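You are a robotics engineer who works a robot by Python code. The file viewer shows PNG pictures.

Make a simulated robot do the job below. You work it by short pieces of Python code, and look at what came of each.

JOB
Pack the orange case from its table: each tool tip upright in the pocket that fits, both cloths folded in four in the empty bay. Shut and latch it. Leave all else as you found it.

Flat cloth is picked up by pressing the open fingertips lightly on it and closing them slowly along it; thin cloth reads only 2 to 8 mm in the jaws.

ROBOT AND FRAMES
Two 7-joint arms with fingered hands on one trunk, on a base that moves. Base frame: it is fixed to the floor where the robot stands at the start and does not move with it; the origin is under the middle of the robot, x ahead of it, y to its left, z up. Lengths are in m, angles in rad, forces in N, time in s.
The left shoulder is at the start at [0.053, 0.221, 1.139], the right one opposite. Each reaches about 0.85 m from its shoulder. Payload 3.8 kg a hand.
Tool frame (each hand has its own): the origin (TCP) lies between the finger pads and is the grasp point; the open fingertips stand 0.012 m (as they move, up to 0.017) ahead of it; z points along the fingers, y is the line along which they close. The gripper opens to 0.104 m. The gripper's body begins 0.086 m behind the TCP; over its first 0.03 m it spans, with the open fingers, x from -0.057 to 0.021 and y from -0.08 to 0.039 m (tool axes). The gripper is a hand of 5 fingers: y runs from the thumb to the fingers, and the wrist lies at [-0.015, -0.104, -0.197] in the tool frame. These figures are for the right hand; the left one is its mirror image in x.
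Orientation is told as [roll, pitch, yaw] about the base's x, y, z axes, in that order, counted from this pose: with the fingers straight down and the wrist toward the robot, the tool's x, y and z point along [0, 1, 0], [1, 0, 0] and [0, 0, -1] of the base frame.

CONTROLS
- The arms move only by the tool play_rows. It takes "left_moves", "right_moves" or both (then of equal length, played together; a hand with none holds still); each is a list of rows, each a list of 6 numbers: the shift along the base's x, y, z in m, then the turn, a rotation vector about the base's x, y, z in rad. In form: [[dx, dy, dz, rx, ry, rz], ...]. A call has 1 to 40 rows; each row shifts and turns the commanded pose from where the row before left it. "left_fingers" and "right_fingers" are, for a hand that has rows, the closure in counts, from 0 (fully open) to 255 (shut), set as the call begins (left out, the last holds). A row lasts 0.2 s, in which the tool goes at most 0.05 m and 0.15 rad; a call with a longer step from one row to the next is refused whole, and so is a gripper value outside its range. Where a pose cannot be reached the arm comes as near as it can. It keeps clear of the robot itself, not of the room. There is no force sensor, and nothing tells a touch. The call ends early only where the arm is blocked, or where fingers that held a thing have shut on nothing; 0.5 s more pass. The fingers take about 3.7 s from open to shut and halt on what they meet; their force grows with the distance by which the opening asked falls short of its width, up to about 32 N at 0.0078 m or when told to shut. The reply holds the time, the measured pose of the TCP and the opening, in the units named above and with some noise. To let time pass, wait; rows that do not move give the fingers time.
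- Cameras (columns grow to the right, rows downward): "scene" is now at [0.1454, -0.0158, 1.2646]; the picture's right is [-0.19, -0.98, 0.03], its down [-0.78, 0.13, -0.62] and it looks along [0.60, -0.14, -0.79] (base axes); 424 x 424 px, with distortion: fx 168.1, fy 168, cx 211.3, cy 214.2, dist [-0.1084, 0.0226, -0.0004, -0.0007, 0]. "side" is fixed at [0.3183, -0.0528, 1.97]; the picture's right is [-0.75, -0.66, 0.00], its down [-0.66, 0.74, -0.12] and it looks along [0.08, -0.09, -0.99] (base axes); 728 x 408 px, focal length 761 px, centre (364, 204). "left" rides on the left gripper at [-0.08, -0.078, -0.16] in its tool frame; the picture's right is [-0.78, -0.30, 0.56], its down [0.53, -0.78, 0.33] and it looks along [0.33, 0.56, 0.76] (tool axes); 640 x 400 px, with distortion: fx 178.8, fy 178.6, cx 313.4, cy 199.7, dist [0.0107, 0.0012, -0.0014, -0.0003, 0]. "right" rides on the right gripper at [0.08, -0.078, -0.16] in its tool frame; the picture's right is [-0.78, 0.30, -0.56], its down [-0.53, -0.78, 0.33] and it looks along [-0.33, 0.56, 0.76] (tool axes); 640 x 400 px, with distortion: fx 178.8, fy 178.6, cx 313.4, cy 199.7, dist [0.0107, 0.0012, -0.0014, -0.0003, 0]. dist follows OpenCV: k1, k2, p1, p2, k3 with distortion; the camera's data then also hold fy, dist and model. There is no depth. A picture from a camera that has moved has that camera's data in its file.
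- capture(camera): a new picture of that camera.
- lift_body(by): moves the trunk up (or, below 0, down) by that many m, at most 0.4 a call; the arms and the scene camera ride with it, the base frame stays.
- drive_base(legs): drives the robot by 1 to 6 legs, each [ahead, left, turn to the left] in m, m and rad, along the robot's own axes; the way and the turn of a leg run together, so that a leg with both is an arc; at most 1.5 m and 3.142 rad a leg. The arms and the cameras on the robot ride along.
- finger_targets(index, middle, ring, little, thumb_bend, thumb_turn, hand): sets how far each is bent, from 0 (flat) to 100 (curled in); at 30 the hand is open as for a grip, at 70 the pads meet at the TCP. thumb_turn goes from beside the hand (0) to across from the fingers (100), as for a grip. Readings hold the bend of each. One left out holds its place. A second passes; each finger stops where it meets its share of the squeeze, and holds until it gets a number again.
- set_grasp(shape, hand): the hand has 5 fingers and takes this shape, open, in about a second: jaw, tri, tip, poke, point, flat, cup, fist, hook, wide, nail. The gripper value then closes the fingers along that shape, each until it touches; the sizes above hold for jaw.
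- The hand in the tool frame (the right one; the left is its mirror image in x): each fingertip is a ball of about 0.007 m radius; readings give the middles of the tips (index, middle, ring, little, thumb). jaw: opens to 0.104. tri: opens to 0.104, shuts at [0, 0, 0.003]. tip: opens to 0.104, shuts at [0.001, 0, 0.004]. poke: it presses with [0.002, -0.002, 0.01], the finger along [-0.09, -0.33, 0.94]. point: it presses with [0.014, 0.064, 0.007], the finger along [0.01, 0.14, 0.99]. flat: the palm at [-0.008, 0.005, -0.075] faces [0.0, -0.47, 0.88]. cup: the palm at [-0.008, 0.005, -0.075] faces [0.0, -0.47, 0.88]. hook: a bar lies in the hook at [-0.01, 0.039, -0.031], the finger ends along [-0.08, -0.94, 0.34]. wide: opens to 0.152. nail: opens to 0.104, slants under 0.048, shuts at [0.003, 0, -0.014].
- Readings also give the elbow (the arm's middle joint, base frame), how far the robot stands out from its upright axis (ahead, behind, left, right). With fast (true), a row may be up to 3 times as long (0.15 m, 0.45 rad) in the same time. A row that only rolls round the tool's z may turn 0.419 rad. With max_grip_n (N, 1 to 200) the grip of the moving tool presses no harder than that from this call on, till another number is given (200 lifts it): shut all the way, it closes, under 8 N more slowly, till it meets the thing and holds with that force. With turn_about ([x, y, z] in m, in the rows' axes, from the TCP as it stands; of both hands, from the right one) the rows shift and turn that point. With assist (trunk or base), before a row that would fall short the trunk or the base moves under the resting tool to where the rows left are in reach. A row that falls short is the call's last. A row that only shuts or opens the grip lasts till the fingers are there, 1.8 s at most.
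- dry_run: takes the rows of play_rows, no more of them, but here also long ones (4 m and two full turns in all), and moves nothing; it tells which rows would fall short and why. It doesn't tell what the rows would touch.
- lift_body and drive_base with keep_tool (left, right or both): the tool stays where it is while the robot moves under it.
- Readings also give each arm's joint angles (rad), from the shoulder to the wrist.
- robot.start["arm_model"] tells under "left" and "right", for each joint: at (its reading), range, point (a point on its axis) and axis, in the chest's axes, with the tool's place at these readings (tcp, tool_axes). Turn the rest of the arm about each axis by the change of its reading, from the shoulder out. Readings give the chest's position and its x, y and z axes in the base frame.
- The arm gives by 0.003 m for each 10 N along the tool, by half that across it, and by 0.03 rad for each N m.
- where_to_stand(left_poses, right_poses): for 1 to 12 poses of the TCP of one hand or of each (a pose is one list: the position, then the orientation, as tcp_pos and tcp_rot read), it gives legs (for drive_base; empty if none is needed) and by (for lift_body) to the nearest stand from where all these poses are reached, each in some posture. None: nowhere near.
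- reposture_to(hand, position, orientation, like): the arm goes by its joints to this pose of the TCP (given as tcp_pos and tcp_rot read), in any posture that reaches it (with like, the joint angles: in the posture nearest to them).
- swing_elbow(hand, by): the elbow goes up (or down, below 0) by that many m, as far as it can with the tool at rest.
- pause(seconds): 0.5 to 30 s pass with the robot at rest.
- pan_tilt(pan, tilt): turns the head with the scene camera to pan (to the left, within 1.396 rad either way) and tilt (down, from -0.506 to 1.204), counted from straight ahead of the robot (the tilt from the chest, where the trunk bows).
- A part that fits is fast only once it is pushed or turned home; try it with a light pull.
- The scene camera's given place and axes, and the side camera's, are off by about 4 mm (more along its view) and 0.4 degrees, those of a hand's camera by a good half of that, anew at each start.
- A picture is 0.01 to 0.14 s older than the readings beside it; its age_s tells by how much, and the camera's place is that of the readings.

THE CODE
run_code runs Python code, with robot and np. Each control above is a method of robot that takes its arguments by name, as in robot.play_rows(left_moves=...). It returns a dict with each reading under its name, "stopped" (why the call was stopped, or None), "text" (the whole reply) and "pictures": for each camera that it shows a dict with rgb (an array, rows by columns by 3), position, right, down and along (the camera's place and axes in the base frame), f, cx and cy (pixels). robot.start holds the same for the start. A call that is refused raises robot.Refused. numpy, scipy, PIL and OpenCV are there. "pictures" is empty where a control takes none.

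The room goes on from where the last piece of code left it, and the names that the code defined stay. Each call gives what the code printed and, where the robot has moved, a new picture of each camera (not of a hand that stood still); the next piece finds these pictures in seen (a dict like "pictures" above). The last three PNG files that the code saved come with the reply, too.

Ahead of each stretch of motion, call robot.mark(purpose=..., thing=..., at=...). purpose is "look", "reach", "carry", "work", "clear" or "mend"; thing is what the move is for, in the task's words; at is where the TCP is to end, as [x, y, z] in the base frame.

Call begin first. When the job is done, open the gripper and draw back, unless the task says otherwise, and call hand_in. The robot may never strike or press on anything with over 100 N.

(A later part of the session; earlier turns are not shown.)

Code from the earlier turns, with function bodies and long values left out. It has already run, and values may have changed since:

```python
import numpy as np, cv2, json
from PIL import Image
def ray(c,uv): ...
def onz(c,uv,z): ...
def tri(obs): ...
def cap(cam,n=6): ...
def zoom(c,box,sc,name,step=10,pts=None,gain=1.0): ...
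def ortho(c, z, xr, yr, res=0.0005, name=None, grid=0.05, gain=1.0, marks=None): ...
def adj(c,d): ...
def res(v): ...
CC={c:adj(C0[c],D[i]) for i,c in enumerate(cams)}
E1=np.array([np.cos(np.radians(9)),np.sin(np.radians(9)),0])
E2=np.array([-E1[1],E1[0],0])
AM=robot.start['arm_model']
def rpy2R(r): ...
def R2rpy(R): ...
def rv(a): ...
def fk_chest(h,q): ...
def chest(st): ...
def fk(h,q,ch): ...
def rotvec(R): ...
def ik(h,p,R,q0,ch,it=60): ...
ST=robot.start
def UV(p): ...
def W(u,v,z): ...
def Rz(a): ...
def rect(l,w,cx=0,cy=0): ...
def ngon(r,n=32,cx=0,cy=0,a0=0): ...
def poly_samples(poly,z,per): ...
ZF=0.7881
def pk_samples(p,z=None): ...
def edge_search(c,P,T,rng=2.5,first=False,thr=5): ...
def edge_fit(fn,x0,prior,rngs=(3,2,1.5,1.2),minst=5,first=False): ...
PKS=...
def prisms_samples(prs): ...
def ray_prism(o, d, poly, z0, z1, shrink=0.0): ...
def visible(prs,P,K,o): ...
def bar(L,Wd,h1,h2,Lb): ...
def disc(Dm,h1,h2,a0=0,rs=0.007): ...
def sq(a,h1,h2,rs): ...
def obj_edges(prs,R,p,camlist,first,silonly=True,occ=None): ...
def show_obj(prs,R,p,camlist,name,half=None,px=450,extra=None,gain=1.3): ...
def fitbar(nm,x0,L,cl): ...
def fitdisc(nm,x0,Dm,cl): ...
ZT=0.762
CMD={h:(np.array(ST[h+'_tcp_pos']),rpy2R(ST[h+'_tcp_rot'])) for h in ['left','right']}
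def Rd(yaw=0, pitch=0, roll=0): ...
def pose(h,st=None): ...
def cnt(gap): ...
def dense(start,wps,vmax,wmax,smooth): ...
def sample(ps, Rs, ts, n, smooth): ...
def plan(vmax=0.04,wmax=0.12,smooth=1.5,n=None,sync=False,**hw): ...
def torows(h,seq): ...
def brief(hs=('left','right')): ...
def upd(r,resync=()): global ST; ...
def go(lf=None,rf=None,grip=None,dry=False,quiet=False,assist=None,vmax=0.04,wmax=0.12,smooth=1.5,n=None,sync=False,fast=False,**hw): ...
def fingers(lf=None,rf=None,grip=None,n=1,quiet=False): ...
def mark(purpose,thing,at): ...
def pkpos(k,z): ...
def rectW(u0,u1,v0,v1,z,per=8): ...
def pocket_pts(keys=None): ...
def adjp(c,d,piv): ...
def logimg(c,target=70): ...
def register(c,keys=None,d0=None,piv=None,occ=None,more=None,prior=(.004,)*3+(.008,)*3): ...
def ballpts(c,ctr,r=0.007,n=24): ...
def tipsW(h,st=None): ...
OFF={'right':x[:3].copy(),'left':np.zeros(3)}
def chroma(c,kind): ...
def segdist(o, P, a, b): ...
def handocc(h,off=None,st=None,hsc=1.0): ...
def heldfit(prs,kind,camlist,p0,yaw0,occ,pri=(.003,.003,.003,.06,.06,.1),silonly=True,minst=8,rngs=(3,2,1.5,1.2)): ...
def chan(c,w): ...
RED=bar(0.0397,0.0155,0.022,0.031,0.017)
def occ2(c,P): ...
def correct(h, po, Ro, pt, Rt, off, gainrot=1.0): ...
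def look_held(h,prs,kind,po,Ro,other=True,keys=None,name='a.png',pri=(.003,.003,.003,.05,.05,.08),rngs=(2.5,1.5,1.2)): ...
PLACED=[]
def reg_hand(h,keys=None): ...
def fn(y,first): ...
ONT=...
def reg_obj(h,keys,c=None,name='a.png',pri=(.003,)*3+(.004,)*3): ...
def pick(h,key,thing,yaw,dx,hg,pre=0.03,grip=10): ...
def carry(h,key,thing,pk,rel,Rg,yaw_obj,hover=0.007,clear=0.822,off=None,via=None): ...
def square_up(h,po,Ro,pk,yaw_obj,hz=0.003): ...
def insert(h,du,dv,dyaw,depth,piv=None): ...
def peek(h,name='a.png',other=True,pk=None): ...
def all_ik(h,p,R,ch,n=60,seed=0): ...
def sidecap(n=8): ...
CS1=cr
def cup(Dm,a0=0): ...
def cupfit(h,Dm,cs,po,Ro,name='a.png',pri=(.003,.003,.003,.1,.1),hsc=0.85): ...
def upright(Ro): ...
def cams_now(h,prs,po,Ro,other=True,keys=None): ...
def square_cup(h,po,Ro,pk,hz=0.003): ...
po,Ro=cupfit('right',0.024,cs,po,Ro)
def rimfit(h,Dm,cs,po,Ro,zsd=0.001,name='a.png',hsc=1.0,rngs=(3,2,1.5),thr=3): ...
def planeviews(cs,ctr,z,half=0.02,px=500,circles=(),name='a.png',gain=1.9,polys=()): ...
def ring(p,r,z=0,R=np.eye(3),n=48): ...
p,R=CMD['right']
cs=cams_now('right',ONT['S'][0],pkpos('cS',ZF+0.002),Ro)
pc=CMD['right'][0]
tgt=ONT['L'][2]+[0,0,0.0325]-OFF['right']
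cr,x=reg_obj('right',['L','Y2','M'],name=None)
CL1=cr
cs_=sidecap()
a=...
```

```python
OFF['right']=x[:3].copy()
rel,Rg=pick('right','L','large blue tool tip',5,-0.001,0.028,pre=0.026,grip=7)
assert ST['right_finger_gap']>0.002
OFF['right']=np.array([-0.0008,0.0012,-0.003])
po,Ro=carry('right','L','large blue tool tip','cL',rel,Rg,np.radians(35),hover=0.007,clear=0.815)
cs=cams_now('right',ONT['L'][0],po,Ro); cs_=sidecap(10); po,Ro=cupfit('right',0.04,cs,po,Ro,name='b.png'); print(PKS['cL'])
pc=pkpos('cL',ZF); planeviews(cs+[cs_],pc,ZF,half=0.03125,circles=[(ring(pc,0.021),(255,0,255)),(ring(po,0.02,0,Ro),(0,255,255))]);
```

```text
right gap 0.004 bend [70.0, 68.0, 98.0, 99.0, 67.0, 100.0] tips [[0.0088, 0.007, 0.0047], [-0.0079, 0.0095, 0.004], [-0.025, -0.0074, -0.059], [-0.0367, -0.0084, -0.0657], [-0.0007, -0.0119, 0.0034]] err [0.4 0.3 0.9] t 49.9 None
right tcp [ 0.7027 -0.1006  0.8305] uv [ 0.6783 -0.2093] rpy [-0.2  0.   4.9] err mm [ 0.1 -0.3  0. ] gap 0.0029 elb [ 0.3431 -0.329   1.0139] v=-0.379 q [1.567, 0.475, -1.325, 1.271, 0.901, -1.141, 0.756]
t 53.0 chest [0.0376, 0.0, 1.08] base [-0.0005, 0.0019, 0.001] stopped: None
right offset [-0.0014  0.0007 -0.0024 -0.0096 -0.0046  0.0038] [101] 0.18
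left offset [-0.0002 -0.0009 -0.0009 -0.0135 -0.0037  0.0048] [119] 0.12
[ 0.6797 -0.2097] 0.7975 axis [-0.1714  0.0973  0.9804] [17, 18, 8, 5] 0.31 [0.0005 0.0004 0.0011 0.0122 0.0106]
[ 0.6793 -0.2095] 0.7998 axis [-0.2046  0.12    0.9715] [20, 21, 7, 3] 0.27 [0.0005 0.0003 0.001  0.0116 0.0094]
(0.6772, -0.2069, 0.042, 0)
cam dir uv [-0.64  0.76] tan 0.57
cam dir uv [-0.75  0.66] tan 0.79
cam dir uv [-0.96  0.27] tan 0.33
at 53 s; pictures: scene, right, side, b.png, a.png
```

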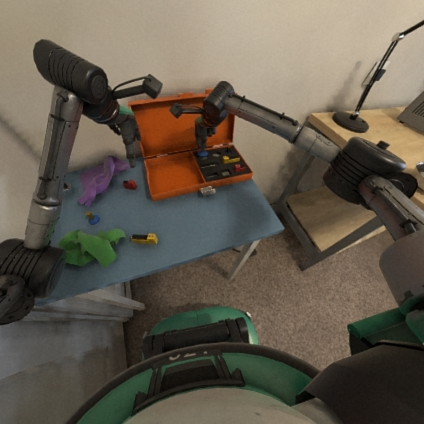

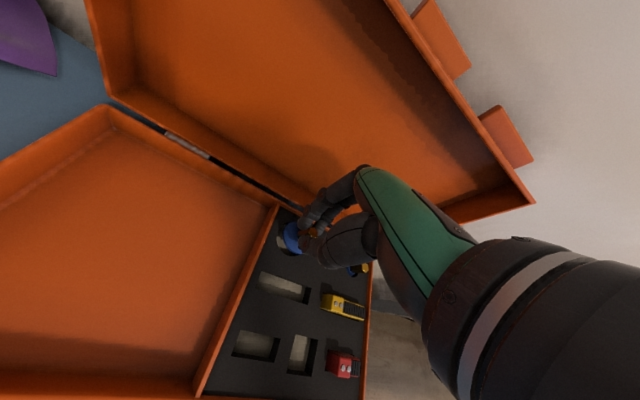

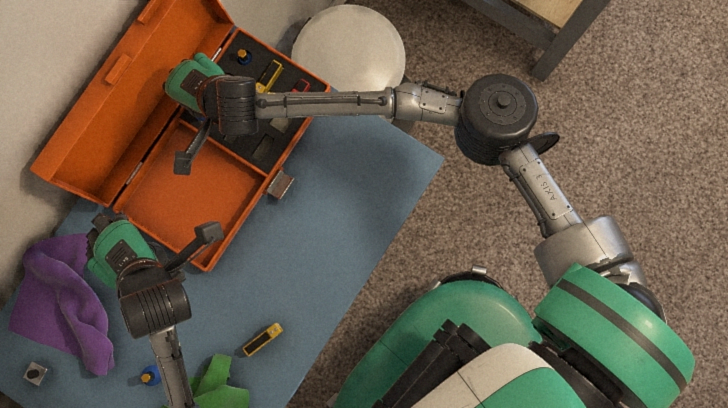

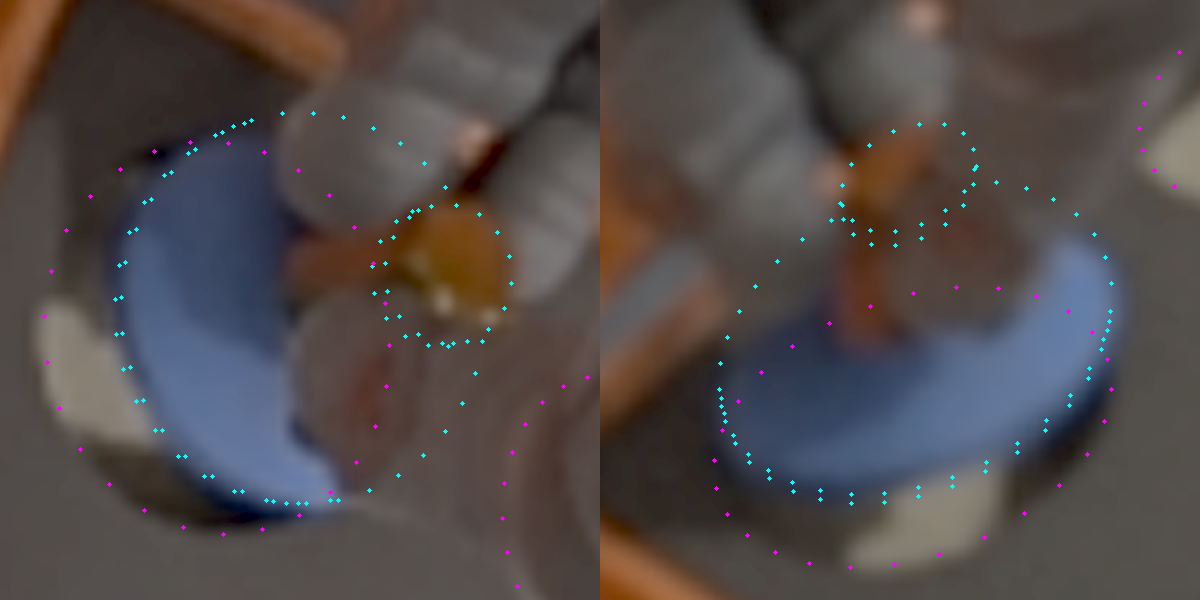

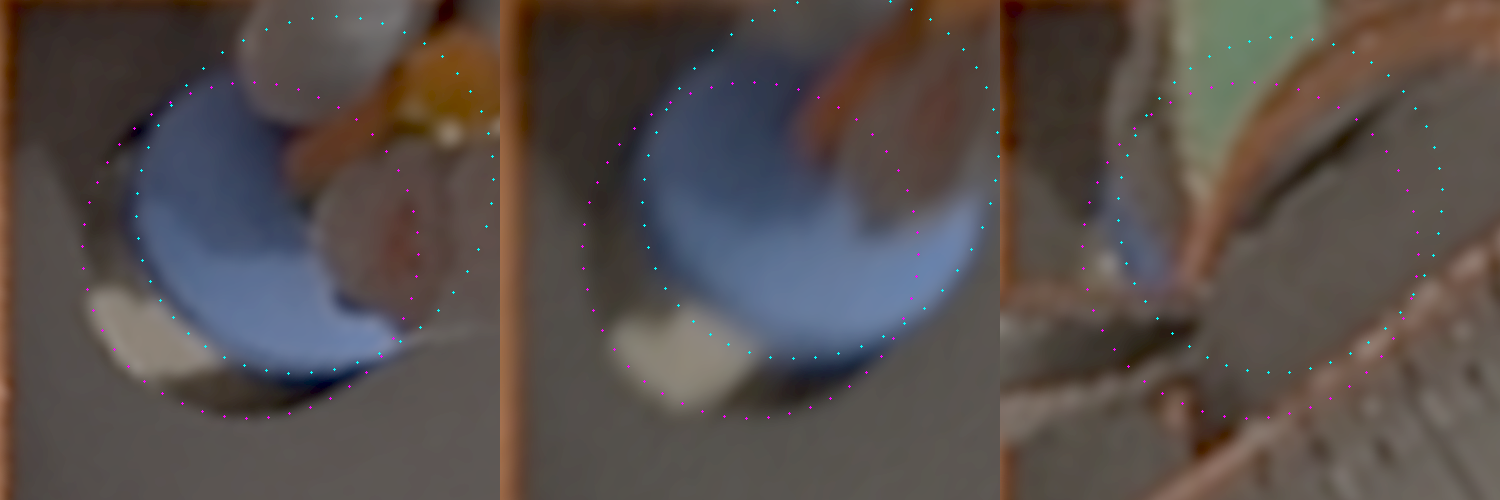

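```python
ax=np.array([-0.16,0.085,0.98]); ax/=np.linalg.norm(ax); a=np.cross([0,0,1],ax); Ro=rv(a/np.linalg.norm(a)*np.arccos(ax[2]))
po=W(0.6787,-0.2086,0.7972)
po,Ro=square_cup('right',po,Ro,'cL',hz=0.003)
cs=cams_now('right',ONT['L'][0],po,Ro); cs_=sidecap(10); po2,Ro2=cupfit('right',0.04,cs,po,Ro,name=None)
planeviews(cs+[cs_],pc,ZF,half=0.025,circles=[(ring(pc,0.021),(255,0,255)),(ring(po,0.02,0,Ro),(0,255,255))]);
```

```text
corr mm [ 3.2 -1.2 -6.3] [4.9 9.2 0. ]
right tcp [ 0.7061 -0.1018  0.8244] uv [ 0.6815 -0.211 ] rpy [5.7 8.4 5.4] err mm [ 0.3 -0.3  0.3] gap 0.0042 elb [ 0.35   -0.3092  1.015 ] v=-0.360 q [1.569, 0.4, -1.258, 1.059, 1.089, -1.176, 0.59]
t 54.4 chest [0.0376, -0.0001, 1.08] base [-0.0005, 0.0019, 0.001] stopped: None
right offset [-0.0015  0.0009 -0.0027 -0.0089 -0.0014  0.0028] [90] 0.23
left offset [-0.0004 -0.001  -0.0012 -0.0143 -0.0049  0.005 ] [122] 0.2
[ 0.6787 -0.2086] 0.7903 axis [-0.0092  0.0146  0.9999] [18, 18, 9, 3] 0.35 [0.0003 0.0002 0.001  0.0127 0.0124]
[ 0.6783 -0.2082] 0.791 axis [ 0.0351 -0.0252  0.9991] [18, 19, 8, 2] 0.27 [0.0003 0.0002 0.0009 0.0111 0.0133]
cam dir uv [-0.57  0.82] tan 0.39
cam dir uv [-0.75  0.66] tan 0.79
cam dir uv [-0.96  0.27] tan 0.33
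at 54 s; pictures: scene, right, side, a.png
```

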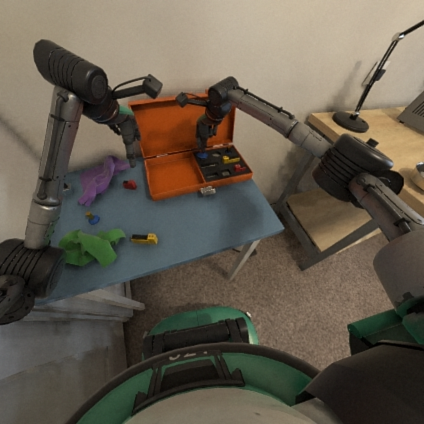

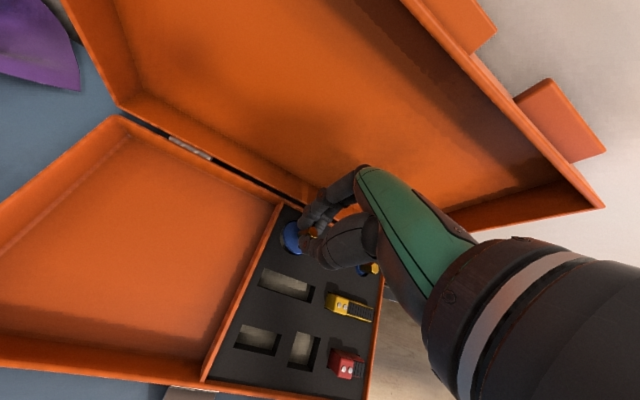

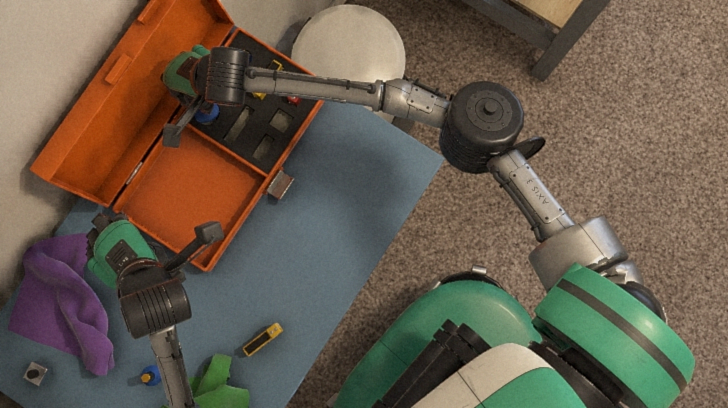

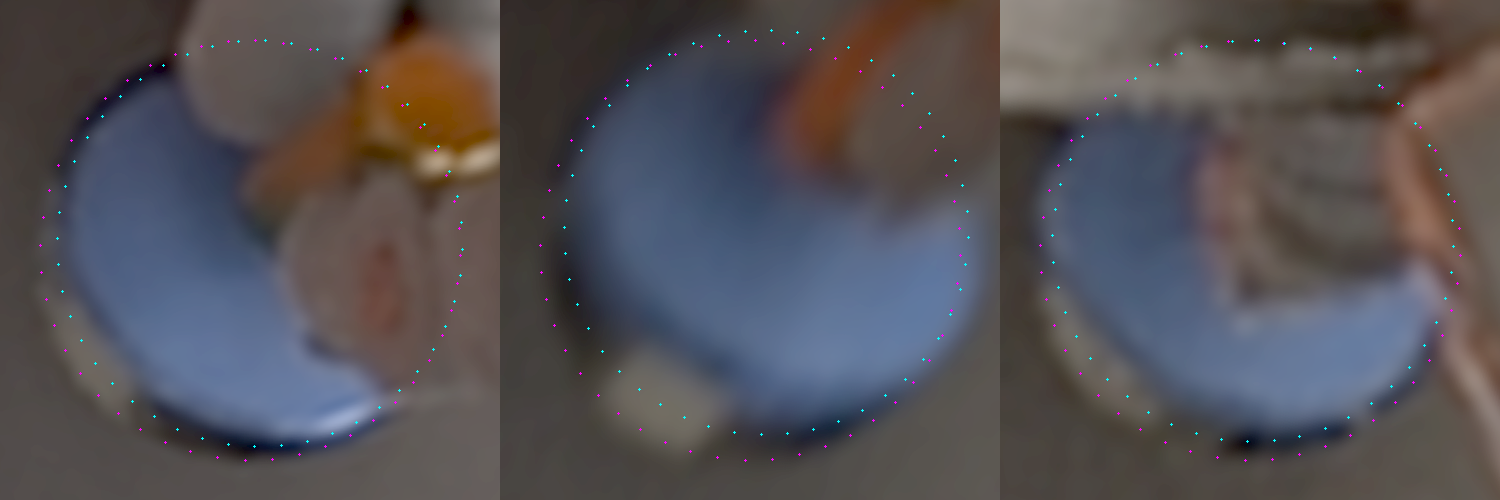

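```python
insert('right',-0.0008,0.0009,0,0.006)
cs=cams_now('right',ONT['L'][0],pkpos('cL',ZF-0.003),Ro); cs_=sidecap(10)
planeviews(cs+[cs_],pc,ZF,half=0.025,circles=[(ring(pc,0.021),(255,0,255))]); print(ST['right_fingertips'])
```

```text
right tcp [ 0.7058 -0.1006  0.8181] uv [ 0.6814 -0.2098] rpy [5.7 8.3 5.4] err mm [ 0.9  0.2 -0. ] gap 0.0042 elb [ 0.3501 -0.3079  1.0121] v=-0.359 q [1.559, 0.396, -1.26, 1.058, 1.082, -1.168, 0.593]
t 55.4 chest [0.0376, 0.0, 1.08] base [-0.0005, 0.0019, 0.001] stopped: None
right offset [-0.0015  0.0006 -0.0031 -0.0097  0.0018 -0.0002] [87] 0.18
left offset [-0.0003 -0.0009 -0.0006 -0.0134 -0.0025  0.005 ] [118] 0.2
cam dir uv [-0.56  0.83] tan 0.4
cam dir uv [-0.75  0.66] tan 0.79
cam dir uv [-0.96  0.27] tan 0.33
[[0.0097, 0.0057, 0.0029], [-0.0086, 0.0089, 0.0036], [-0.025, -0.0041, -0.0647], [-0.0372, -0.0052, -0.0703], [0.0003, -0.0104, 0.0037]]
at 55 s; pictures: scene, right, side, a.png
```

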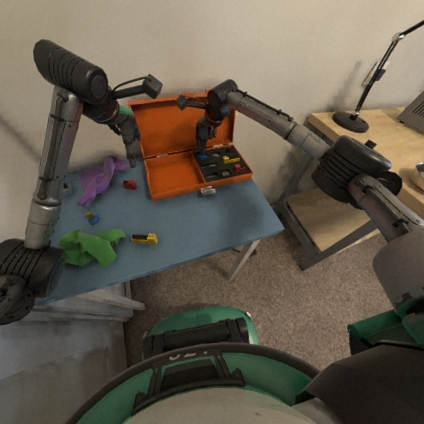

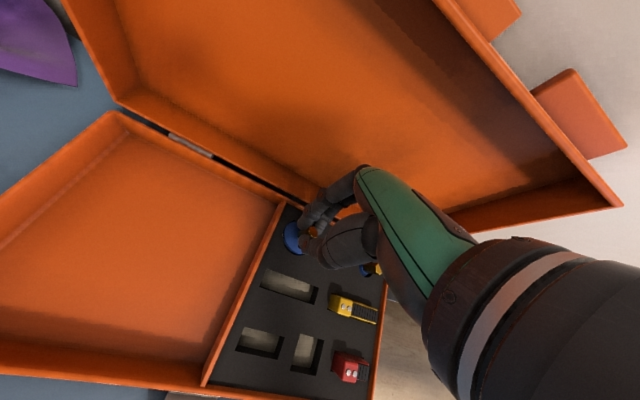

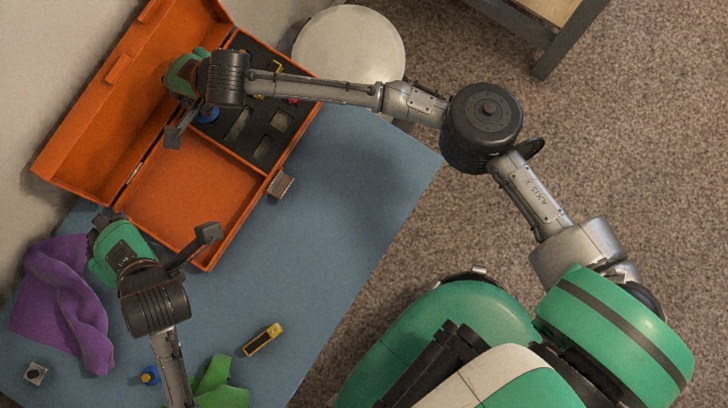

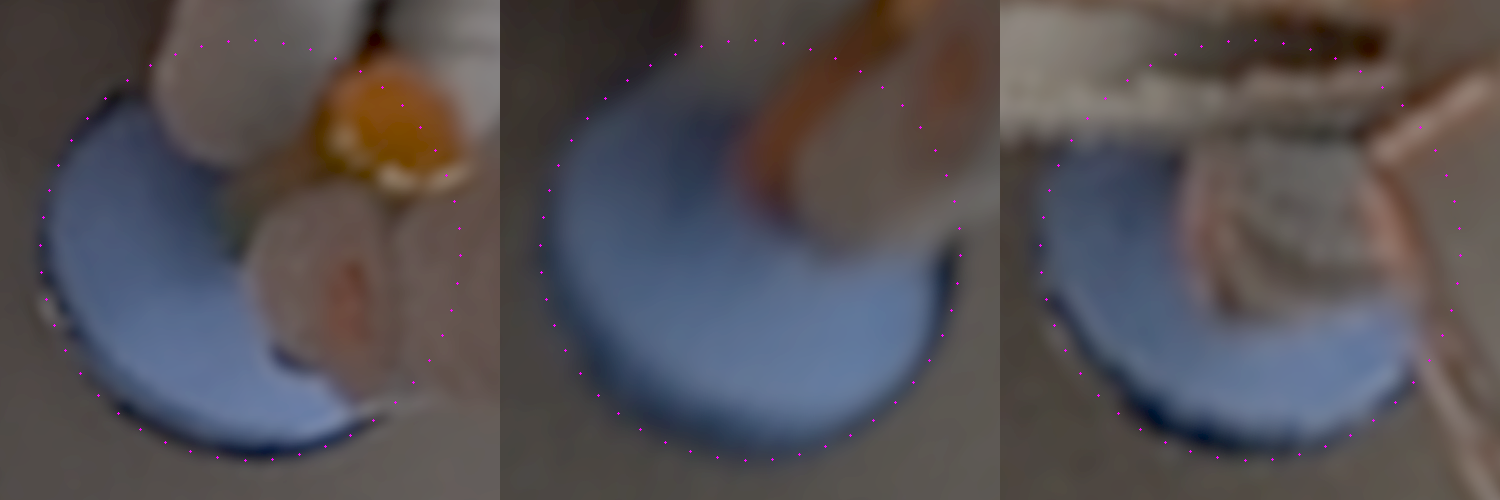

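```python
insert('right',-0.0003,0.0,0,0.0075); peek('right')
def chest_at(x,y,hd,low=True):
    px,pz,pt=(0.0376,1.08,0.2333) if low else (0.0137,1.1446,0.1506)
    R=Rz(np.radians(hd)); return np.array([x,y,0])+R@[px,0,pz], R@rv([0,pt,0])
def swivel(h,p,R,ch,verbose=True):
    # all postures of the normal branch for this pose, by following the null space
    sg=1; S=[s for s in all_ik(h,p,R,ch,25) if s[0][1]<1.5 and s[0][5]<0]
    if not S: return []
    out=[]; rg=np.array(AM[h]['range'])
    for d in (1,-1):
        q=S[0][0].copy(); prev=None
        for i in range(60):
            pp,RR,pts,axs=fk(h,q,ch); J=np.r_[np.cross(axs,pp-pts).T,axs.T]; n=np.linalg.svd(J)[2][-1]
            n=n*np.sign(n@prev) if prev is not None else n*d*np.sign(n[2]); prev=n
            out.append((q.copy(),pts[3].copy())); q2,ep,er,_=ik(h,p,R,q+0.12*n,ch,10)
            if ep>0.001 or (q2<rg[:,0]+.02).any() or (q2>rg[:,1]-.02).any() or q2[1]>1.5: break
            q=q2
    out.sort(key=lambda s:-s[0][2]); return out
def rep(h,nm,p,R,ch):
    S=swivel(h,np.array(p,float),R,ch)
    if not S: print(nm,'unreachable'); return
    idx=np.linspace(0,len(S)-1,6).astype(int); print(nm,'q4 %.2f'%S[0][0][3],' | '.join('q3 %.1f u%.2f v%.2f z%.2f'%(S[i][0][2],*UV(S[i][1]),S[i][1][2]) for i in idx))
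ch=chest_at(0.07,-0.13,9)
for nm,p,R in [('G',[.617,.3725,.795],Rd(12)),('Gp',pkpos('SQ',.81),Rd(9)),('R2',[.607,.163,.785],Rd(-35)),('R2p',pkpos('RL',.8),Rd(9)),('M',[.485,.262,.795],Rd(0)),('Mp',pkpos('cM',.81),Rd(-5,-9)),('Y2',[.393,.106,.785],Rd(-11)),('Y2p',pkpos('LL',.8),Rd(9))]: rep('left',nm,p,R,ch)
rep('right','Y2',[.393,.106,.785],Rd(-11),ch)
```

```text
right tcp [ 0.7051 -0.101   0.8112] uv [ 0.6806 -0.2101] rpy [5.7 8.3 5.4] err mm [ 0.5 -0.2  0.6] gap 0.0042 elb [ 0.349  -0.308   1.0089] v=-0.359 q [1.546, 0.398, -1.262, 1.059, 1.075, -1.155, 0.595]
t 56.5 chest [0.0374, -0.0001, 1.08] base [-0.0005, 0.0019, 0.001] stopped: None
G q4 1.54 q3 1.3 u0.39 v0.00 z0.97 | q3 0.7 u0.34 v0.08 z0.87 | q3 0.1 u0.27 v0.23 z0.86 | q3 -0.6 u0.24 v0.33 z0.96 | q3 -1.5 u0.24 v0.35 z1.04 | q3 -2.5 u0.26 v0.34 z1.12
Gp q4 1.59 q3 -0.7 u0.27 v-0.04 z0.84 | q3 -0.9 u0.33 v0.02 z0.87 | q3 -1.3 u0.39 v0.07 z0.95 | q3 -1.7 u0.42 v0.08 z1.04 | q3 -2.1 u0.40 v0.04 z1.15 | q3 -2.4 u0.34 v-0.03 z1.23
R2 q4 1.72 q3 0.5 u0.30 v-0.01 z0.86 | q3 0.1 u0.28 v0.11 z0.82 | q3 -0.4 u0.27 v0.26 z0.88 | q3 -1.0 u0.28 v0.32 z0.98 | q3 -1.8 u0.29 v0.32 z1.06 | q3 -2.5 u0.31 v0.29 z1.15
R2p q4 1.75 q3 -0.6 u0.23 v-0.04 z0.83 | q3 -0.8 u0.30 v0.04 z0.84 | q3 -1.2 u0.37 v0.11 z0.91 | q3 -1.7 u0.41 v0.13 z1.04 | q3 -2.1 u0.41 v0.09 z1.16 | q3 -2.5 u0.34 v-0.01 z1.24
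M unreachable
Mp q4 0.94 q3 -0.5 u0.36 v-0.04 z0.94 | q3 -0.8 u0.38 v-0.01 z0.95 | q3 -1.3 u0.40 v0.03 z1.00 | q3 -1.7 u0.41 v0.03 z1.06 | q3 -2.1 u0.41 v0.01 z1.11 | q3 -2.5 u0.39 v-0.03 z1.15
Y2 unreachable
Y2p q4 1.52 q3 -0.5 u0.28 v-0.03 z0.85 | q3 -0.8 u0.33 v0.03 z0.87 | q3 -1.2 u0.39 v0.09 z0.94 | q3 -1.7 u0.42 v0.11 z1.04 | q3 -2.1 u0.41 v0.07 z1.15 | q3 -2.5 u0.36 v-0.01 z1.22
Y2 unreachable
at 56 s; pictures: scene, right, side, a.png
```

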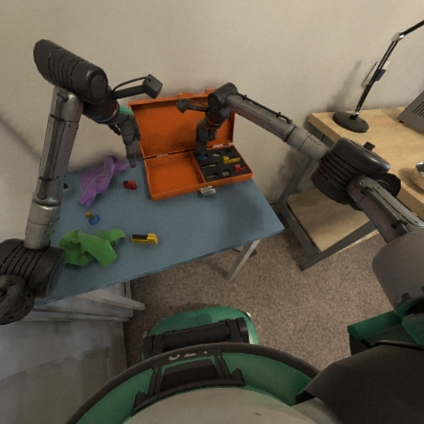

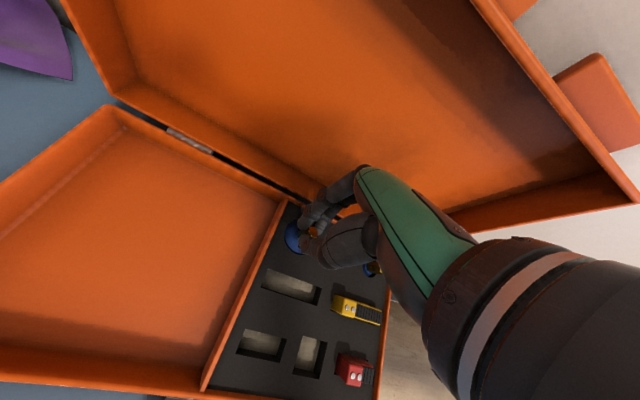

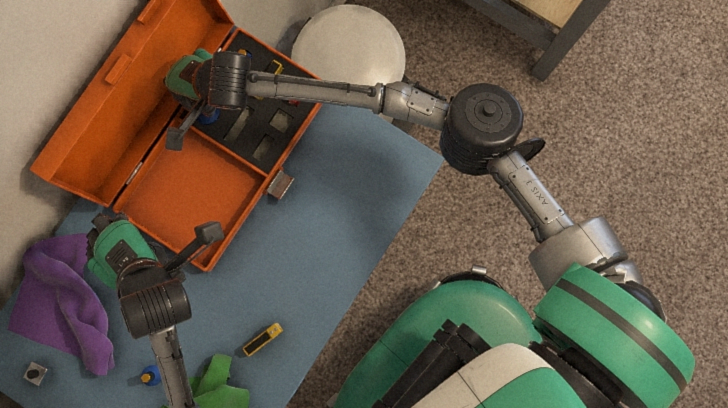

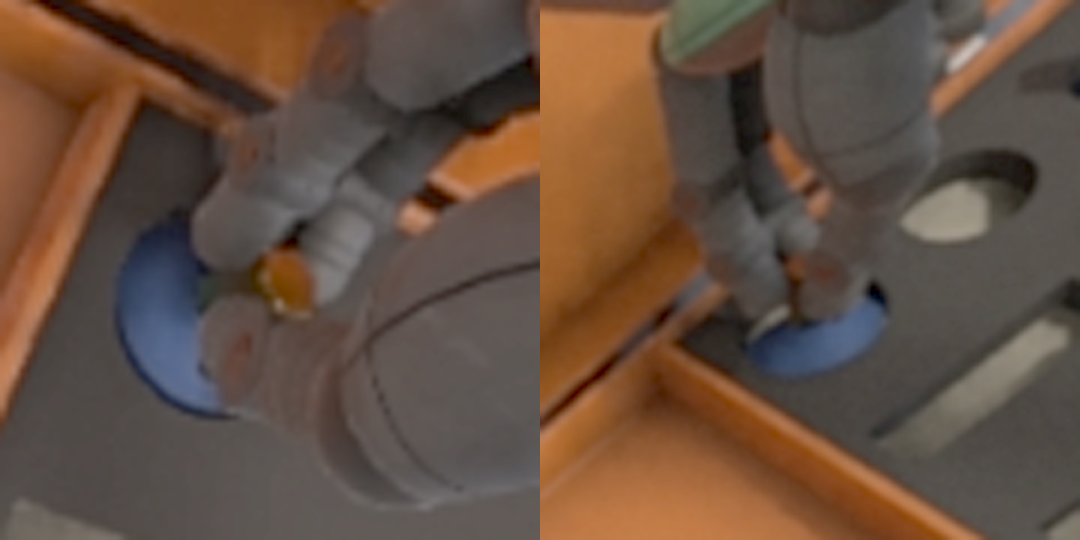

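```python
def ik3(h,p,R,q0,ch,it=40):
    q=np.array(q0,float); rg=np.array(AM[h]['range']); w=np.array([1,1,0,1,1,1,1.])
    for _ in range(it):
        pp,RR,pts,axs=fk(h,q,ch); e=np.r_[p-pp,0.3*cv2.Rodrigues(R@RR.T)[0].ravel()]
        if np.linalg.norm(e)<2e-4: break
        J=np.r_[np.cross(axs,pp-pts).T,0.3*axs.T]*w; dq=J.T@np.linalg.solve(J@J.T+2e-4*np.eye(6),e)
        q=q+dq*min(1,0.35/(np.abs(dq).max()+1e-9)); q[3]=max(q[3],0.1)
    ok=np.linalg.norm(e)<1e-3 and (q>rg[:,0]+.02).all() and (q<rg[:,1]-.02).all()
    return q,ok,pts[3]
def sweep(h,p,R,ch,q3s=(0,-0.3,-0.6,-0.9,-1.2,-1.6,-2.0,-2.4)):
    out=[]; q=np.array([0.9,0.2,0,1.8,0.2,-1.6,0.4])
    for q3 in q3s:
        q0=q.copy(); q0[2]=q3; q1,ok,e=ik3(h,np.array(p,float),R,q0,ch)
        if np.abs(q1).max()<3.5: q=q1
        out.append((q1,ok,e))
    return out
def rep(h,nm,p,R,ch):
    print('  ',h[0],nm.ljust(4),' | '.join(('%.1f u%.2f v%.2f z%.2f'%(q[2],*UV(e),e[2])) for q,ok,e in sweep(h,p,R,ch) if ok))
PL=[('G',[.617,.3725,.795],Rd(12)),('Gp',pkpos('SQ',.81),Rd(9)),('R2',[.607,.163,.785],Rd(-35)),('R2p',pkpos('RL',.8),Rd(9)),('M',[.485,.262,.795],Rd(0)),('Mp',pkpos('cM',.81),Rd(-5,-9)),('Y2',[.393,.106,.785],Rd(-11)),('Y2p',pkpos('LL',.8),Rd(9))]
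for b in [(0.05,-0.2,9,True),(0.05,-0.2,9,False)]:
    ch=chest_at(*b); print(b)
    for nm,p,R in PL: rep('left',nm,p,R,ch)
    rep('right','Y2',[.393,.106,.785],Rd(-11),ch)
```

```text
(0.05, -0.2, 9, True)
   l G    0.0 u0.26 v0.19 z0.90 | -0.3 u0.24 v0.23 z0.94 | -0.6 u0.24 v0.25 z0.97 | -0.9 u0.23 v0.26 z1.00 | -1.2 u0.23 v0.27 z1.02 | -1.6 u0.24 v0.27 z1.05 | -2.0 u0.24 v0.27 z1.08 | -2.4 u0.26 v0.26 z1.11
   l Gp   -0.6 u0.25 v-0.06 z0.84 | -0.9 u0.31 v0.01 z0.87 | -1.2 u0.35 v0.06 z0.94 | -1.6 u0.38 v0.07 z1.03 | -2.0 u0.38 v0.05 z1.13 | -2.4 u0.34 v-0.02 z1.22
   l R2   0.0 u0.26 v0.13 z0.86 | -0.3 u0.25 v0.19 z0.89 | -0.6 u0.24 v0.23 z0.94 | -0.9 u0.25 v0.25 z0.97 | -1.2 u0.25 v0.26 z1.01 | -1.6 u0.26 v0.26 z1.04 | -2.0 u0.26 v0.25 z1.08 | -2.4 u0.28 v0.24 z1.12
   l R2p  -0.6 u0.25 v-0.01 z0.83 | -0.9 u0.30 v0.07 z0.87 | -1.2 u0.34 v0.10 z0.94 | -1.6 u0.36 v0.12 z1.02 | -2.0 u0.37 v0.10 z1.12 | -2.4 u0.35 v0.03 z1.21
   l M    -0.3 u0.12 v0.31 z1.10 | -0.6 u0.12 v0.31 z1.08 | -0.9 u0.11 v0.31 z1.07 | -1.2 u0.11 v0.31 z1.07 | -1.6 u0.11 v0.31 z1.07 | -2.0 u0.11 v0.31 z1.06 | -2.4 u0.11 v0.31 z1.06
   l Mp   -0.3 u0.33 v-0.09 z0.93 | -0.6 u0.35 v-0.05 z0.94 | -0.9 u0.36 v-0.02 z0.96 | -1.2 u0.38 v0.00 z1.00 | -1.6 u0.39 v0.01 z1.05 | -2.0 u0.39 v-0.00 z1.10 | -2.4 u0.37 v-0.04 z1.14
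   l Y2   
   l Y2p  -0.3 u0.24 v-0.10 z0.85 | -0.6 u0.29 v-0.02 z0.85 | -0.9 u0.33 v0.04 z0.89 | -1.2 u0.35 v0.08 z0.95 | -1.6 u0.37 v0.09 z1.03 | -2.0 u0.38 v0.07 z1.11 | -2.4 u0.36 v0.02 z1.19
   r Y2   
(0.05, -0.2, 9, False)
   l G    0.0 u0.25 v0.17 z0.97 | -0.3 u0.24 v0.20 z0.99 | -0.6 u0.24 v0.22 z1.01 | -0.9 u0.24 v0.23 z1.04 | -1.2 u0.24 v0.24 z1.06 | -1.6 u0.25 v0.24 z1.09 | -2.0 u0.26 v0.24 z1.12 | -2.4 u0.27 v0.23 z1.14
   l Gp   -0.6 u0.22 v-0.05 z0.90 | -0.9 u0.27 v0.01 z0.92 | -1.2 u0.31 v0.04 z0.97 | -1.6 u0.35 v0.06 z1.05 | -2.0 u0.36 v0.04 z1.14 | -2.4 u0.35 v-0.02 z1.22
   l R2   0.0 u0.24 v0.11 z0.92 | -0.3 u0.23 v0.16 z0.94 | -0.6 u0.23 v0.20 z0.98 | -0.9 u0.24 v0.22 z1.01 | -1.2 u0.25 v0.23 z1.04 | -1.6 u0.26 v0.23 z1.08 | -2.0 u0.27 v0.23 z1.12 | -2.4 u0.29 v0.21 z1.16
   l R2p  -0.3 u0.17 v-0.10 z0.89 | -0.6 u0.22 v-0.01 z0.89 | -0.9 u0.26 v0.06 z0.92 | -1.2 u0.30 v0.09 z0.97 | -1.6 u0.34 v0.11 z1.05 | -2.0 u0.36 v0.09 z1.13 | -2.4 u0.35 v0.03 z1.22
   l M    0.0 u0.09 v0.26 z0.98 | -0.3 u0.10 v0.29 z1.05 | -0.6 u0.11 v0.30 z1.08 | -0.9 u0.12 v0.30 z1.10 | -1.2 u0.12 v0.30 z1.11 | -1.6 u0.13 v0.30 z1.12 | -2.0 u0.13 v0.30 z1.13 | -2.4 u0.14 v0.30 z1.14
   l Mp   -0.3 u0.31 v-0.09 z1.01 | -0.6 u0.32 v-0.07 z1.02 | -0.9 u0.34 v-0.05 z1.03 | -1.2 u0.35 v-0.04 z1.05 | -1.6 u0.35 v-0.03 z1.08 | -2.0 u0.36 v-0.04 z1.11 | -2.4 u0.36 v-0.06 z1.14
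   l Y2   0.0 u0.05 v0.28 z1.02 | -0.3 u0.09 v0.31 z1.10 | -0.6 u0.10 v0.31 z1.11 | -0.9 u0.10 v0.31 z1.11 | -1.2 u0.10 v0.31 z1.12 | -1.6 u0.10 v0.31 z1.12 | -2.0 u0.10 v0.31 z1.12 | -2.4 u0.11 v0.31 z1.13
   l Y2p  -0.3 u0.22 v-0.08 z0.91 | -0.6 u0.26 v-0.02 z0.92 | -0.9 u0.29 v0.03 z0.95 | -1.2 u0.32 v0.06 z0.99 | -1.6 u0.35 v0.07 z1.06 | -2.0 u0.36 v0.06 z1.13 | -2.4 u0.36 v0.01 z1.19
   r Y2
at 56 s; pictures: none, as the robot has not moved
```

```python
print('bench far corner',tri([(CC['scene'],np.array((299,138))),(CC['right'],np.array((431,155.5)))]))
B=np.array([0.058,-0.239]); ch=chest_at(*B,9)
for nm,p,R in PL: rep('left',nm,p,R,ch)
for p,y in [((0.60,-0.42,0.87),30),((0.66,-0.42,0.87),35),((0.62,-0.40,0.84),30)]: rep('right','park',p,Rd(y),ch)
print('bowl',UV(onz(CC['scene'],[(388,187),(392,203),(415,211)],0.94)),'bench',UV(onz(CC['scene'],[(299,138),(405,232)],0.9)),'lamp',UV(onz(CC['scene'],[(335,145)],0.9)))
```

```text
bench far corner (array([ 0.8774, -0.6432,  0.8644]), [array([ 0.1, -0. ]), array([-0.1, -0.1])])
   l G    0.0 u0.26 v0.16 z0.92 | -0.3 u0.25 v0.19 z0.95 | -0.6 u0.24 v0.21 z0.97 | -0.9 u0.24 v0.22 z1.00 | -1.2 u0.24 v0.23 z1.02 | -1.6 u0.24 v0.23 z1.05 | -2.0 u0.25 v0.23 z1.07 | -2.4 u0.26 v0.22 z1.10
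   l Gp   -0.6 u0.26 v-0.06 z0.83 | -0.9 u0.31 v0.01 z0.88 | -1.2 u0.35 v0.05 z0.94 | -1.6 u0.37 v0.07 z1.03 | -2.0 u0.38 v0.05 z1.13 | -2.4 u0.35 v-0.02 z1.22
   l R2   0.0 u0.25 v0.12 z0.87 | -0.3 u0.24 v0.17 z0.91 | -0.6 u0.24 v0.20 z0.95 | -0.9 u0.24 v0.22 z0.98 | -1.2 u0.24 v0.22 z1.01 | -1.6 u0.25 v0.23 z1.04 | -2.0 u0.25 v0.22 z1.08 | -2.4 u0.27 v0.21 z1.12
   l R2p  -0.3 u0.20 v-0.13 z0.82 | -0.6 u0.26 v-0.00 z0.83 | -0.9 u0.30 v0.07 z0.88 | -1.2 u0.33 v0.10 z0.94 | -1.6 u0.35 v0.11 z1.03 | -2.0 u0.36 v0.10 z1.11 | -2.4 u0.35 v0.04 z1.20
   l M    -0.6 u0.11 v0.27 z1.10 | -0.9 u0.11 v0.27 z1.09 | -1.2 u0.11 v0.27 z1.08 | -1.6 u0.10 v0.27 z1.07 | -2.0 u0.10 v0.27 z1.06 | -2.4 u0.10 v0.27 z1.05
   l Mp   -0.3 u0.33 v-0.11 z0.91 | -0.6 u0.35 v-0.06 z0.92 | -0.9 u0.36 v-0.02 z0.95 | -1.2 u0.38 v-0.00 z0.99 | -1.6 u0.39 v0.01 z1.05 | -2.0 u0.39 v-0.00 z1.10 | -2.4 u0.38 v-0.04 z1.16
   l Y2   -0.6 u0.11 v0.24 z1.20 | -0.9 u0.08 v0.26 z1.15 | -1.2 u0.07 v0.26 z1.12 | -1.6 u0.05 v0.27 z1.09 | -2.0 u0.04 v0.26 z1.05 | -2.4 u0.02 v0.25 z1.00
   l Y2p  -0.3 u0.25 v-0.11 z0.83 | -0.6 u0.29 v-0.02 z0.85 | -0.9 u0.32 v0.04 z0.90 | -1.2 u0.35 v0.07 z0.95 | -1.6 u0.36 v0.09 z1.03 | -2.0 u0.37 v0.07 z1.11 | -2.4 u0.36 v0.01 z1.19
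   r park 0.0 u0.19 v-0.66 z0.87 | -0.3 u0.17 v-0.73 z0.97 | -0.6 u0.17 v-0.75 z1.02 | -0.9 u0.17 v-0.75 z1.04 | -1.2 u0.17 v-0.75 z1.06 | -1.6 u0.17 v-0.75 z1.07 | -2.0 u0.17 v-0.75 z1.09 | -2.4 u0.17 v-0.75 z1.11
   r park 0.0 u0.24 v-0.61 z0.86 | -0.3 u0.22 v-0.69 z0.93 | -0.6 u0.21 v-0.72 z0.98 | -0.9 u0.21 v-0.73 z1.02 | -1.2 u0.21 v-0.73 z1.04 | -1.6 u0.21 v-0.74 z1.07 | -2.0 u0.21 v-0.73 z1.10 | -2.4 u0.21 v-0.73 z1.14
   r park 0.0 u0.20 v-0.60 z0.84 | -0.3 u0.19 v-0.70 z0.92 | -0.6 u0.19 v-0.73 z0.98 | -0.9 u0.19 v-0.74 z1.01 | -1.2 u0.19 v-0.74 z1.04 | -1.6 u0.20 v-0.74 z1.06 | -2.0 u0.20 v-0.74 z1.09 | -2.4 u0.20 v-0.73 z1.13
bowl [[ 0.2966 -0.7443]
 [ 0.241  -0.6797]
 [ 0.193  -0.7232]] bench [[ 0.7104 -0.7069]
 [ 0.1574 -0.6763]] lamp [[ 0.6144 -0.8552]]
at 56 s; pictures: none, as the robot has not moved
```

```python
pc=CMD['right'][0]; park=np.array([0.566,-0.273,0.85]); mark('clear','large blue tool tip',park)
fingers(rf=cnt(0.024),quiet=True)
PLACED.append((cup(0.04),Rz(0),pkpos('cL',ZF-0.012)))
go(right=[(pc+[-0.003,0,0.04],None,0.025),(pc+[-0.05,-0.03,0.05],Rd(10)),(park,Rd(26))])
mark('reach','middle blue tool tip',[0.485,0.262,0.795])
r=robot.lift_body(by=0.06); upd(r,['left','right']); brief()
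r=robot.drive_base(legs=[[0.0585,-0.241,float(np.radians(9))]]); upd(r,['left','right']); brief(); print(r['text'][:200], r['stands out'])
```

```text
right tcp [ 0.566  -0.2732  0.8509] uv [ 0.5163 -0.3584] rpy [-0.2  0.1 25.9] err mm [ 0.  -0.2  0.9] gap 0.0244 elb [ 0.1898 -0.4901  1.0389] v=-0.514 q [1.435, 1.251, -1.21, 1.866, 1.361, -0.974, 0.166]
t 60.9 chest [0.0376, -0.0001, 1.0799] base [-0.0005, 0.0019, 0.001] stopped: None
left tcp [0.5895 0.1018 0.9723] uv [0.5982 0.0083] rpy [0.3 0.2 0.3] err mm [0. 0. 0.] gap 0.1036 elb [0.2779 0.251  0.9529] v=0.204 q [0.937, 0.143, -0.417, 1.738, 0.187, -1.813, 0.445]
right tcp [ 0.5659 -0.273   0.9097] uv [ 0.5162 -0.3582] rpy [ 0.1 -0.1 25.9] err mm [0. 0. 0.] gap 0.0244 elb [ 0.1839 -0.4668  1.047 ] v=-0.490 q [0.965, 1.063, -0.723, 1.763, 1.22, -1.138, 0.07]
t 62.2 chest [0.0137, -0.0, 1.1451] base [-0.0006, 0.0019, 0.001] stopped: None
left tcp [ 0.6436 -0.0451  0.9731] uv [ 0.6286 -0.1452] rpy [0.4 0.1 9.1] err mm [0. 0. 0.] gap 0.1036 elb [0.313  0.0549 0.9541] v=0.005 q [0.939, 0.143, -0.419, 1.738, 0.187, -1.813, 0.445]
right tcp [ 0.6775 -0.4184  0.9108] uv [ 0.6037 -0.5192] rpy [ 0.  -0.2 34.8] err mm [0. 0. 0.] gap 0.0244 elb [ 0.3302 -0.6691  1.0471] v=-0.713 q [0.969, 1.065, -0.723, 1.766, 1.22, -1.138, 0.072]
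t 64.4 chest [0.0901, -0.2342, 1.145] base [0.0745, -0.2327, 0.156] stopped: None
time_s: 64.4
left_tcp_pos: [0.6436, -0.0451, 0.9731]
left_tcp_rot: [0.007, 0.002, 0.159]
left_finger_gap: 0.1036
left_shape: jaw
left_bend: [30.0, 30.0, 30.0, 30.0, 30.0, 97.0]
left_fingertips: [[-0.0 [0.66, 0.35, 0.34, 0.54]
at 64 s; pictures: scene, right, left, side
```

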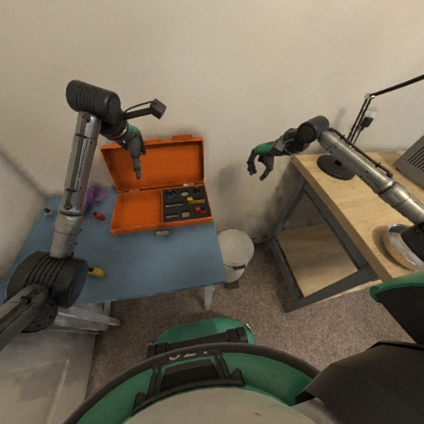

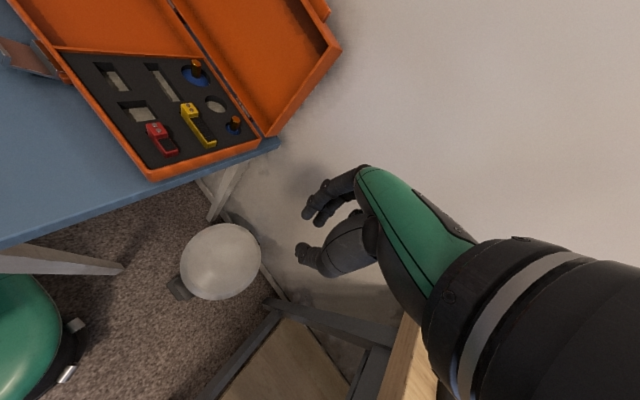

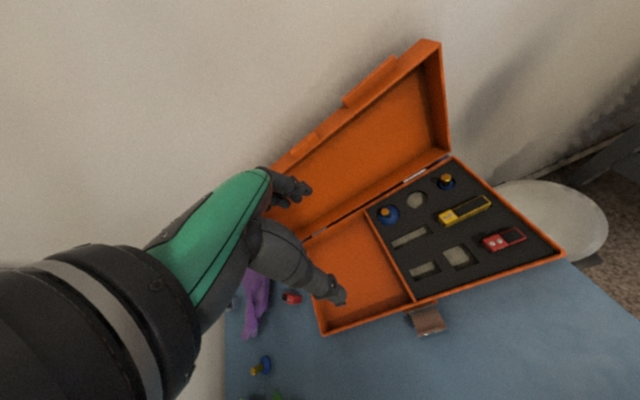

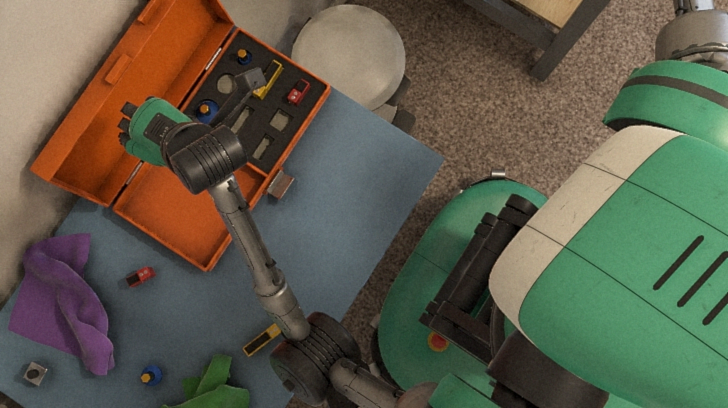

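```python
for h in ('left','right'):
    cr,x=reg_hand(h); OFF[h]=x[:3].copy(); globals()['cr_'+h]=cr
cs_=sidecap(12); SIDE1=cs_
def fn(y,first): return obj_edges(bar(0.0397,0.0155,0.024,0.031,0.017),Rz(y[2]),np.array([y[0],y[1],ZT+.0005]),[logimg(c) for c in (cs_,CS1,CL1,CC['left'])],first)
y,inf=edge_fit(fn,[0.603,0.160,np.radians(-113)],[.004,.004,.3],rngs=(4,3,2,1.5),minst=8); print('R2',y,np.degrees(y[2]),inf)
ONT['R2']=(RED,Rz(y[2]),np.array([y[0],y[1],ZT+.0005]))
a=show_obj(*ONT['R2'],[cs_,CS1,CL1],None,px=400)
def fn(y,first): return obj_edges(sq(0.0278,y[3],y[4],y[5]),Rz(y[2]),np.array([y[0],y[1],ZT+.0005]),[logimg(c) for c in (cs_,CC['scene'],CC['left'])],first,False)
y,inf=edge_fit(fn,[0.617,0.3725,np.radians(15),0.024,0.038,0.007],[.003,.003,.2,.004,.003,.001],rngs=(2.5,2,1.5),minst=5); print('G',y,np.degrees(y[2]),inf)
GRY=sq(0.0278,y[3],y[4],y[5]); ONT['G']=(GRY,Rz(y[2]),np.array([y[0],y[1],ZT+.0005]))
b=show_obj(*ONT['G'],[cs_,CC['scene'],CC['left']],None,px=400)
Image.fromarray(np.vstack([a,b])).save('a.png')
def fn(y,first): return obj_edges(cup(0.032),Rz(y[2]),np.array([y[0],y[1],ZT+.0005]),[logimg(c) for c in (cs_,CL1,CC['left'])],first,False)
y,inf=edge_fit(fn,[0.485,0.262,0],[.003,.003,.4],rngs=(2.5,2,1.5),minst=5); print('M',y,np.degrees(y[2]),inf)
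ONT['M']=(cup(0.032),Rz(y[2]),np.array([y[0],y[1],ZT+.0005]))
zoom(cs_,(0,210,260,408),6,'b.png',gain=1.5);
```

```text
offset [ 0.0014  0.0011 -0.0004 -0.0162  0.0003  0.0028] [180] 0.22 [0.0011 0.0011 0.0008]
offset [ 0.0014  0.0033 -0.0011 -0.0128  0.0054  0.0036] [180] 0.1 [0.0005 0.0003 0.0008]
R2 [ 0.6007  0.1625 -1.9453] -111.45710919321581 {'n': [36, 37, 35, 34], 'mad': 0.47, 'sd': array([0.0001, 0.0001, 0.0085])}
G [0.6171 0.3743 0.238  0.0256 0.0391 0.0066] 13.637438772395631 {'n': [66, 65, 60], 'mad': 0.29, 'sd': array([0.0002, 0.0002, 0.0166, 0.0005, 0.0005, 0.0001])}
M [ 0.4853  0.263  -0.0696] -3.990580200079129 {'n': [69, 52, 61], 'mad': 0.42, 'sd': array([0.0001, 0.0001, 0.0396])}
at 64 s; pictures: a.png, b.png
```

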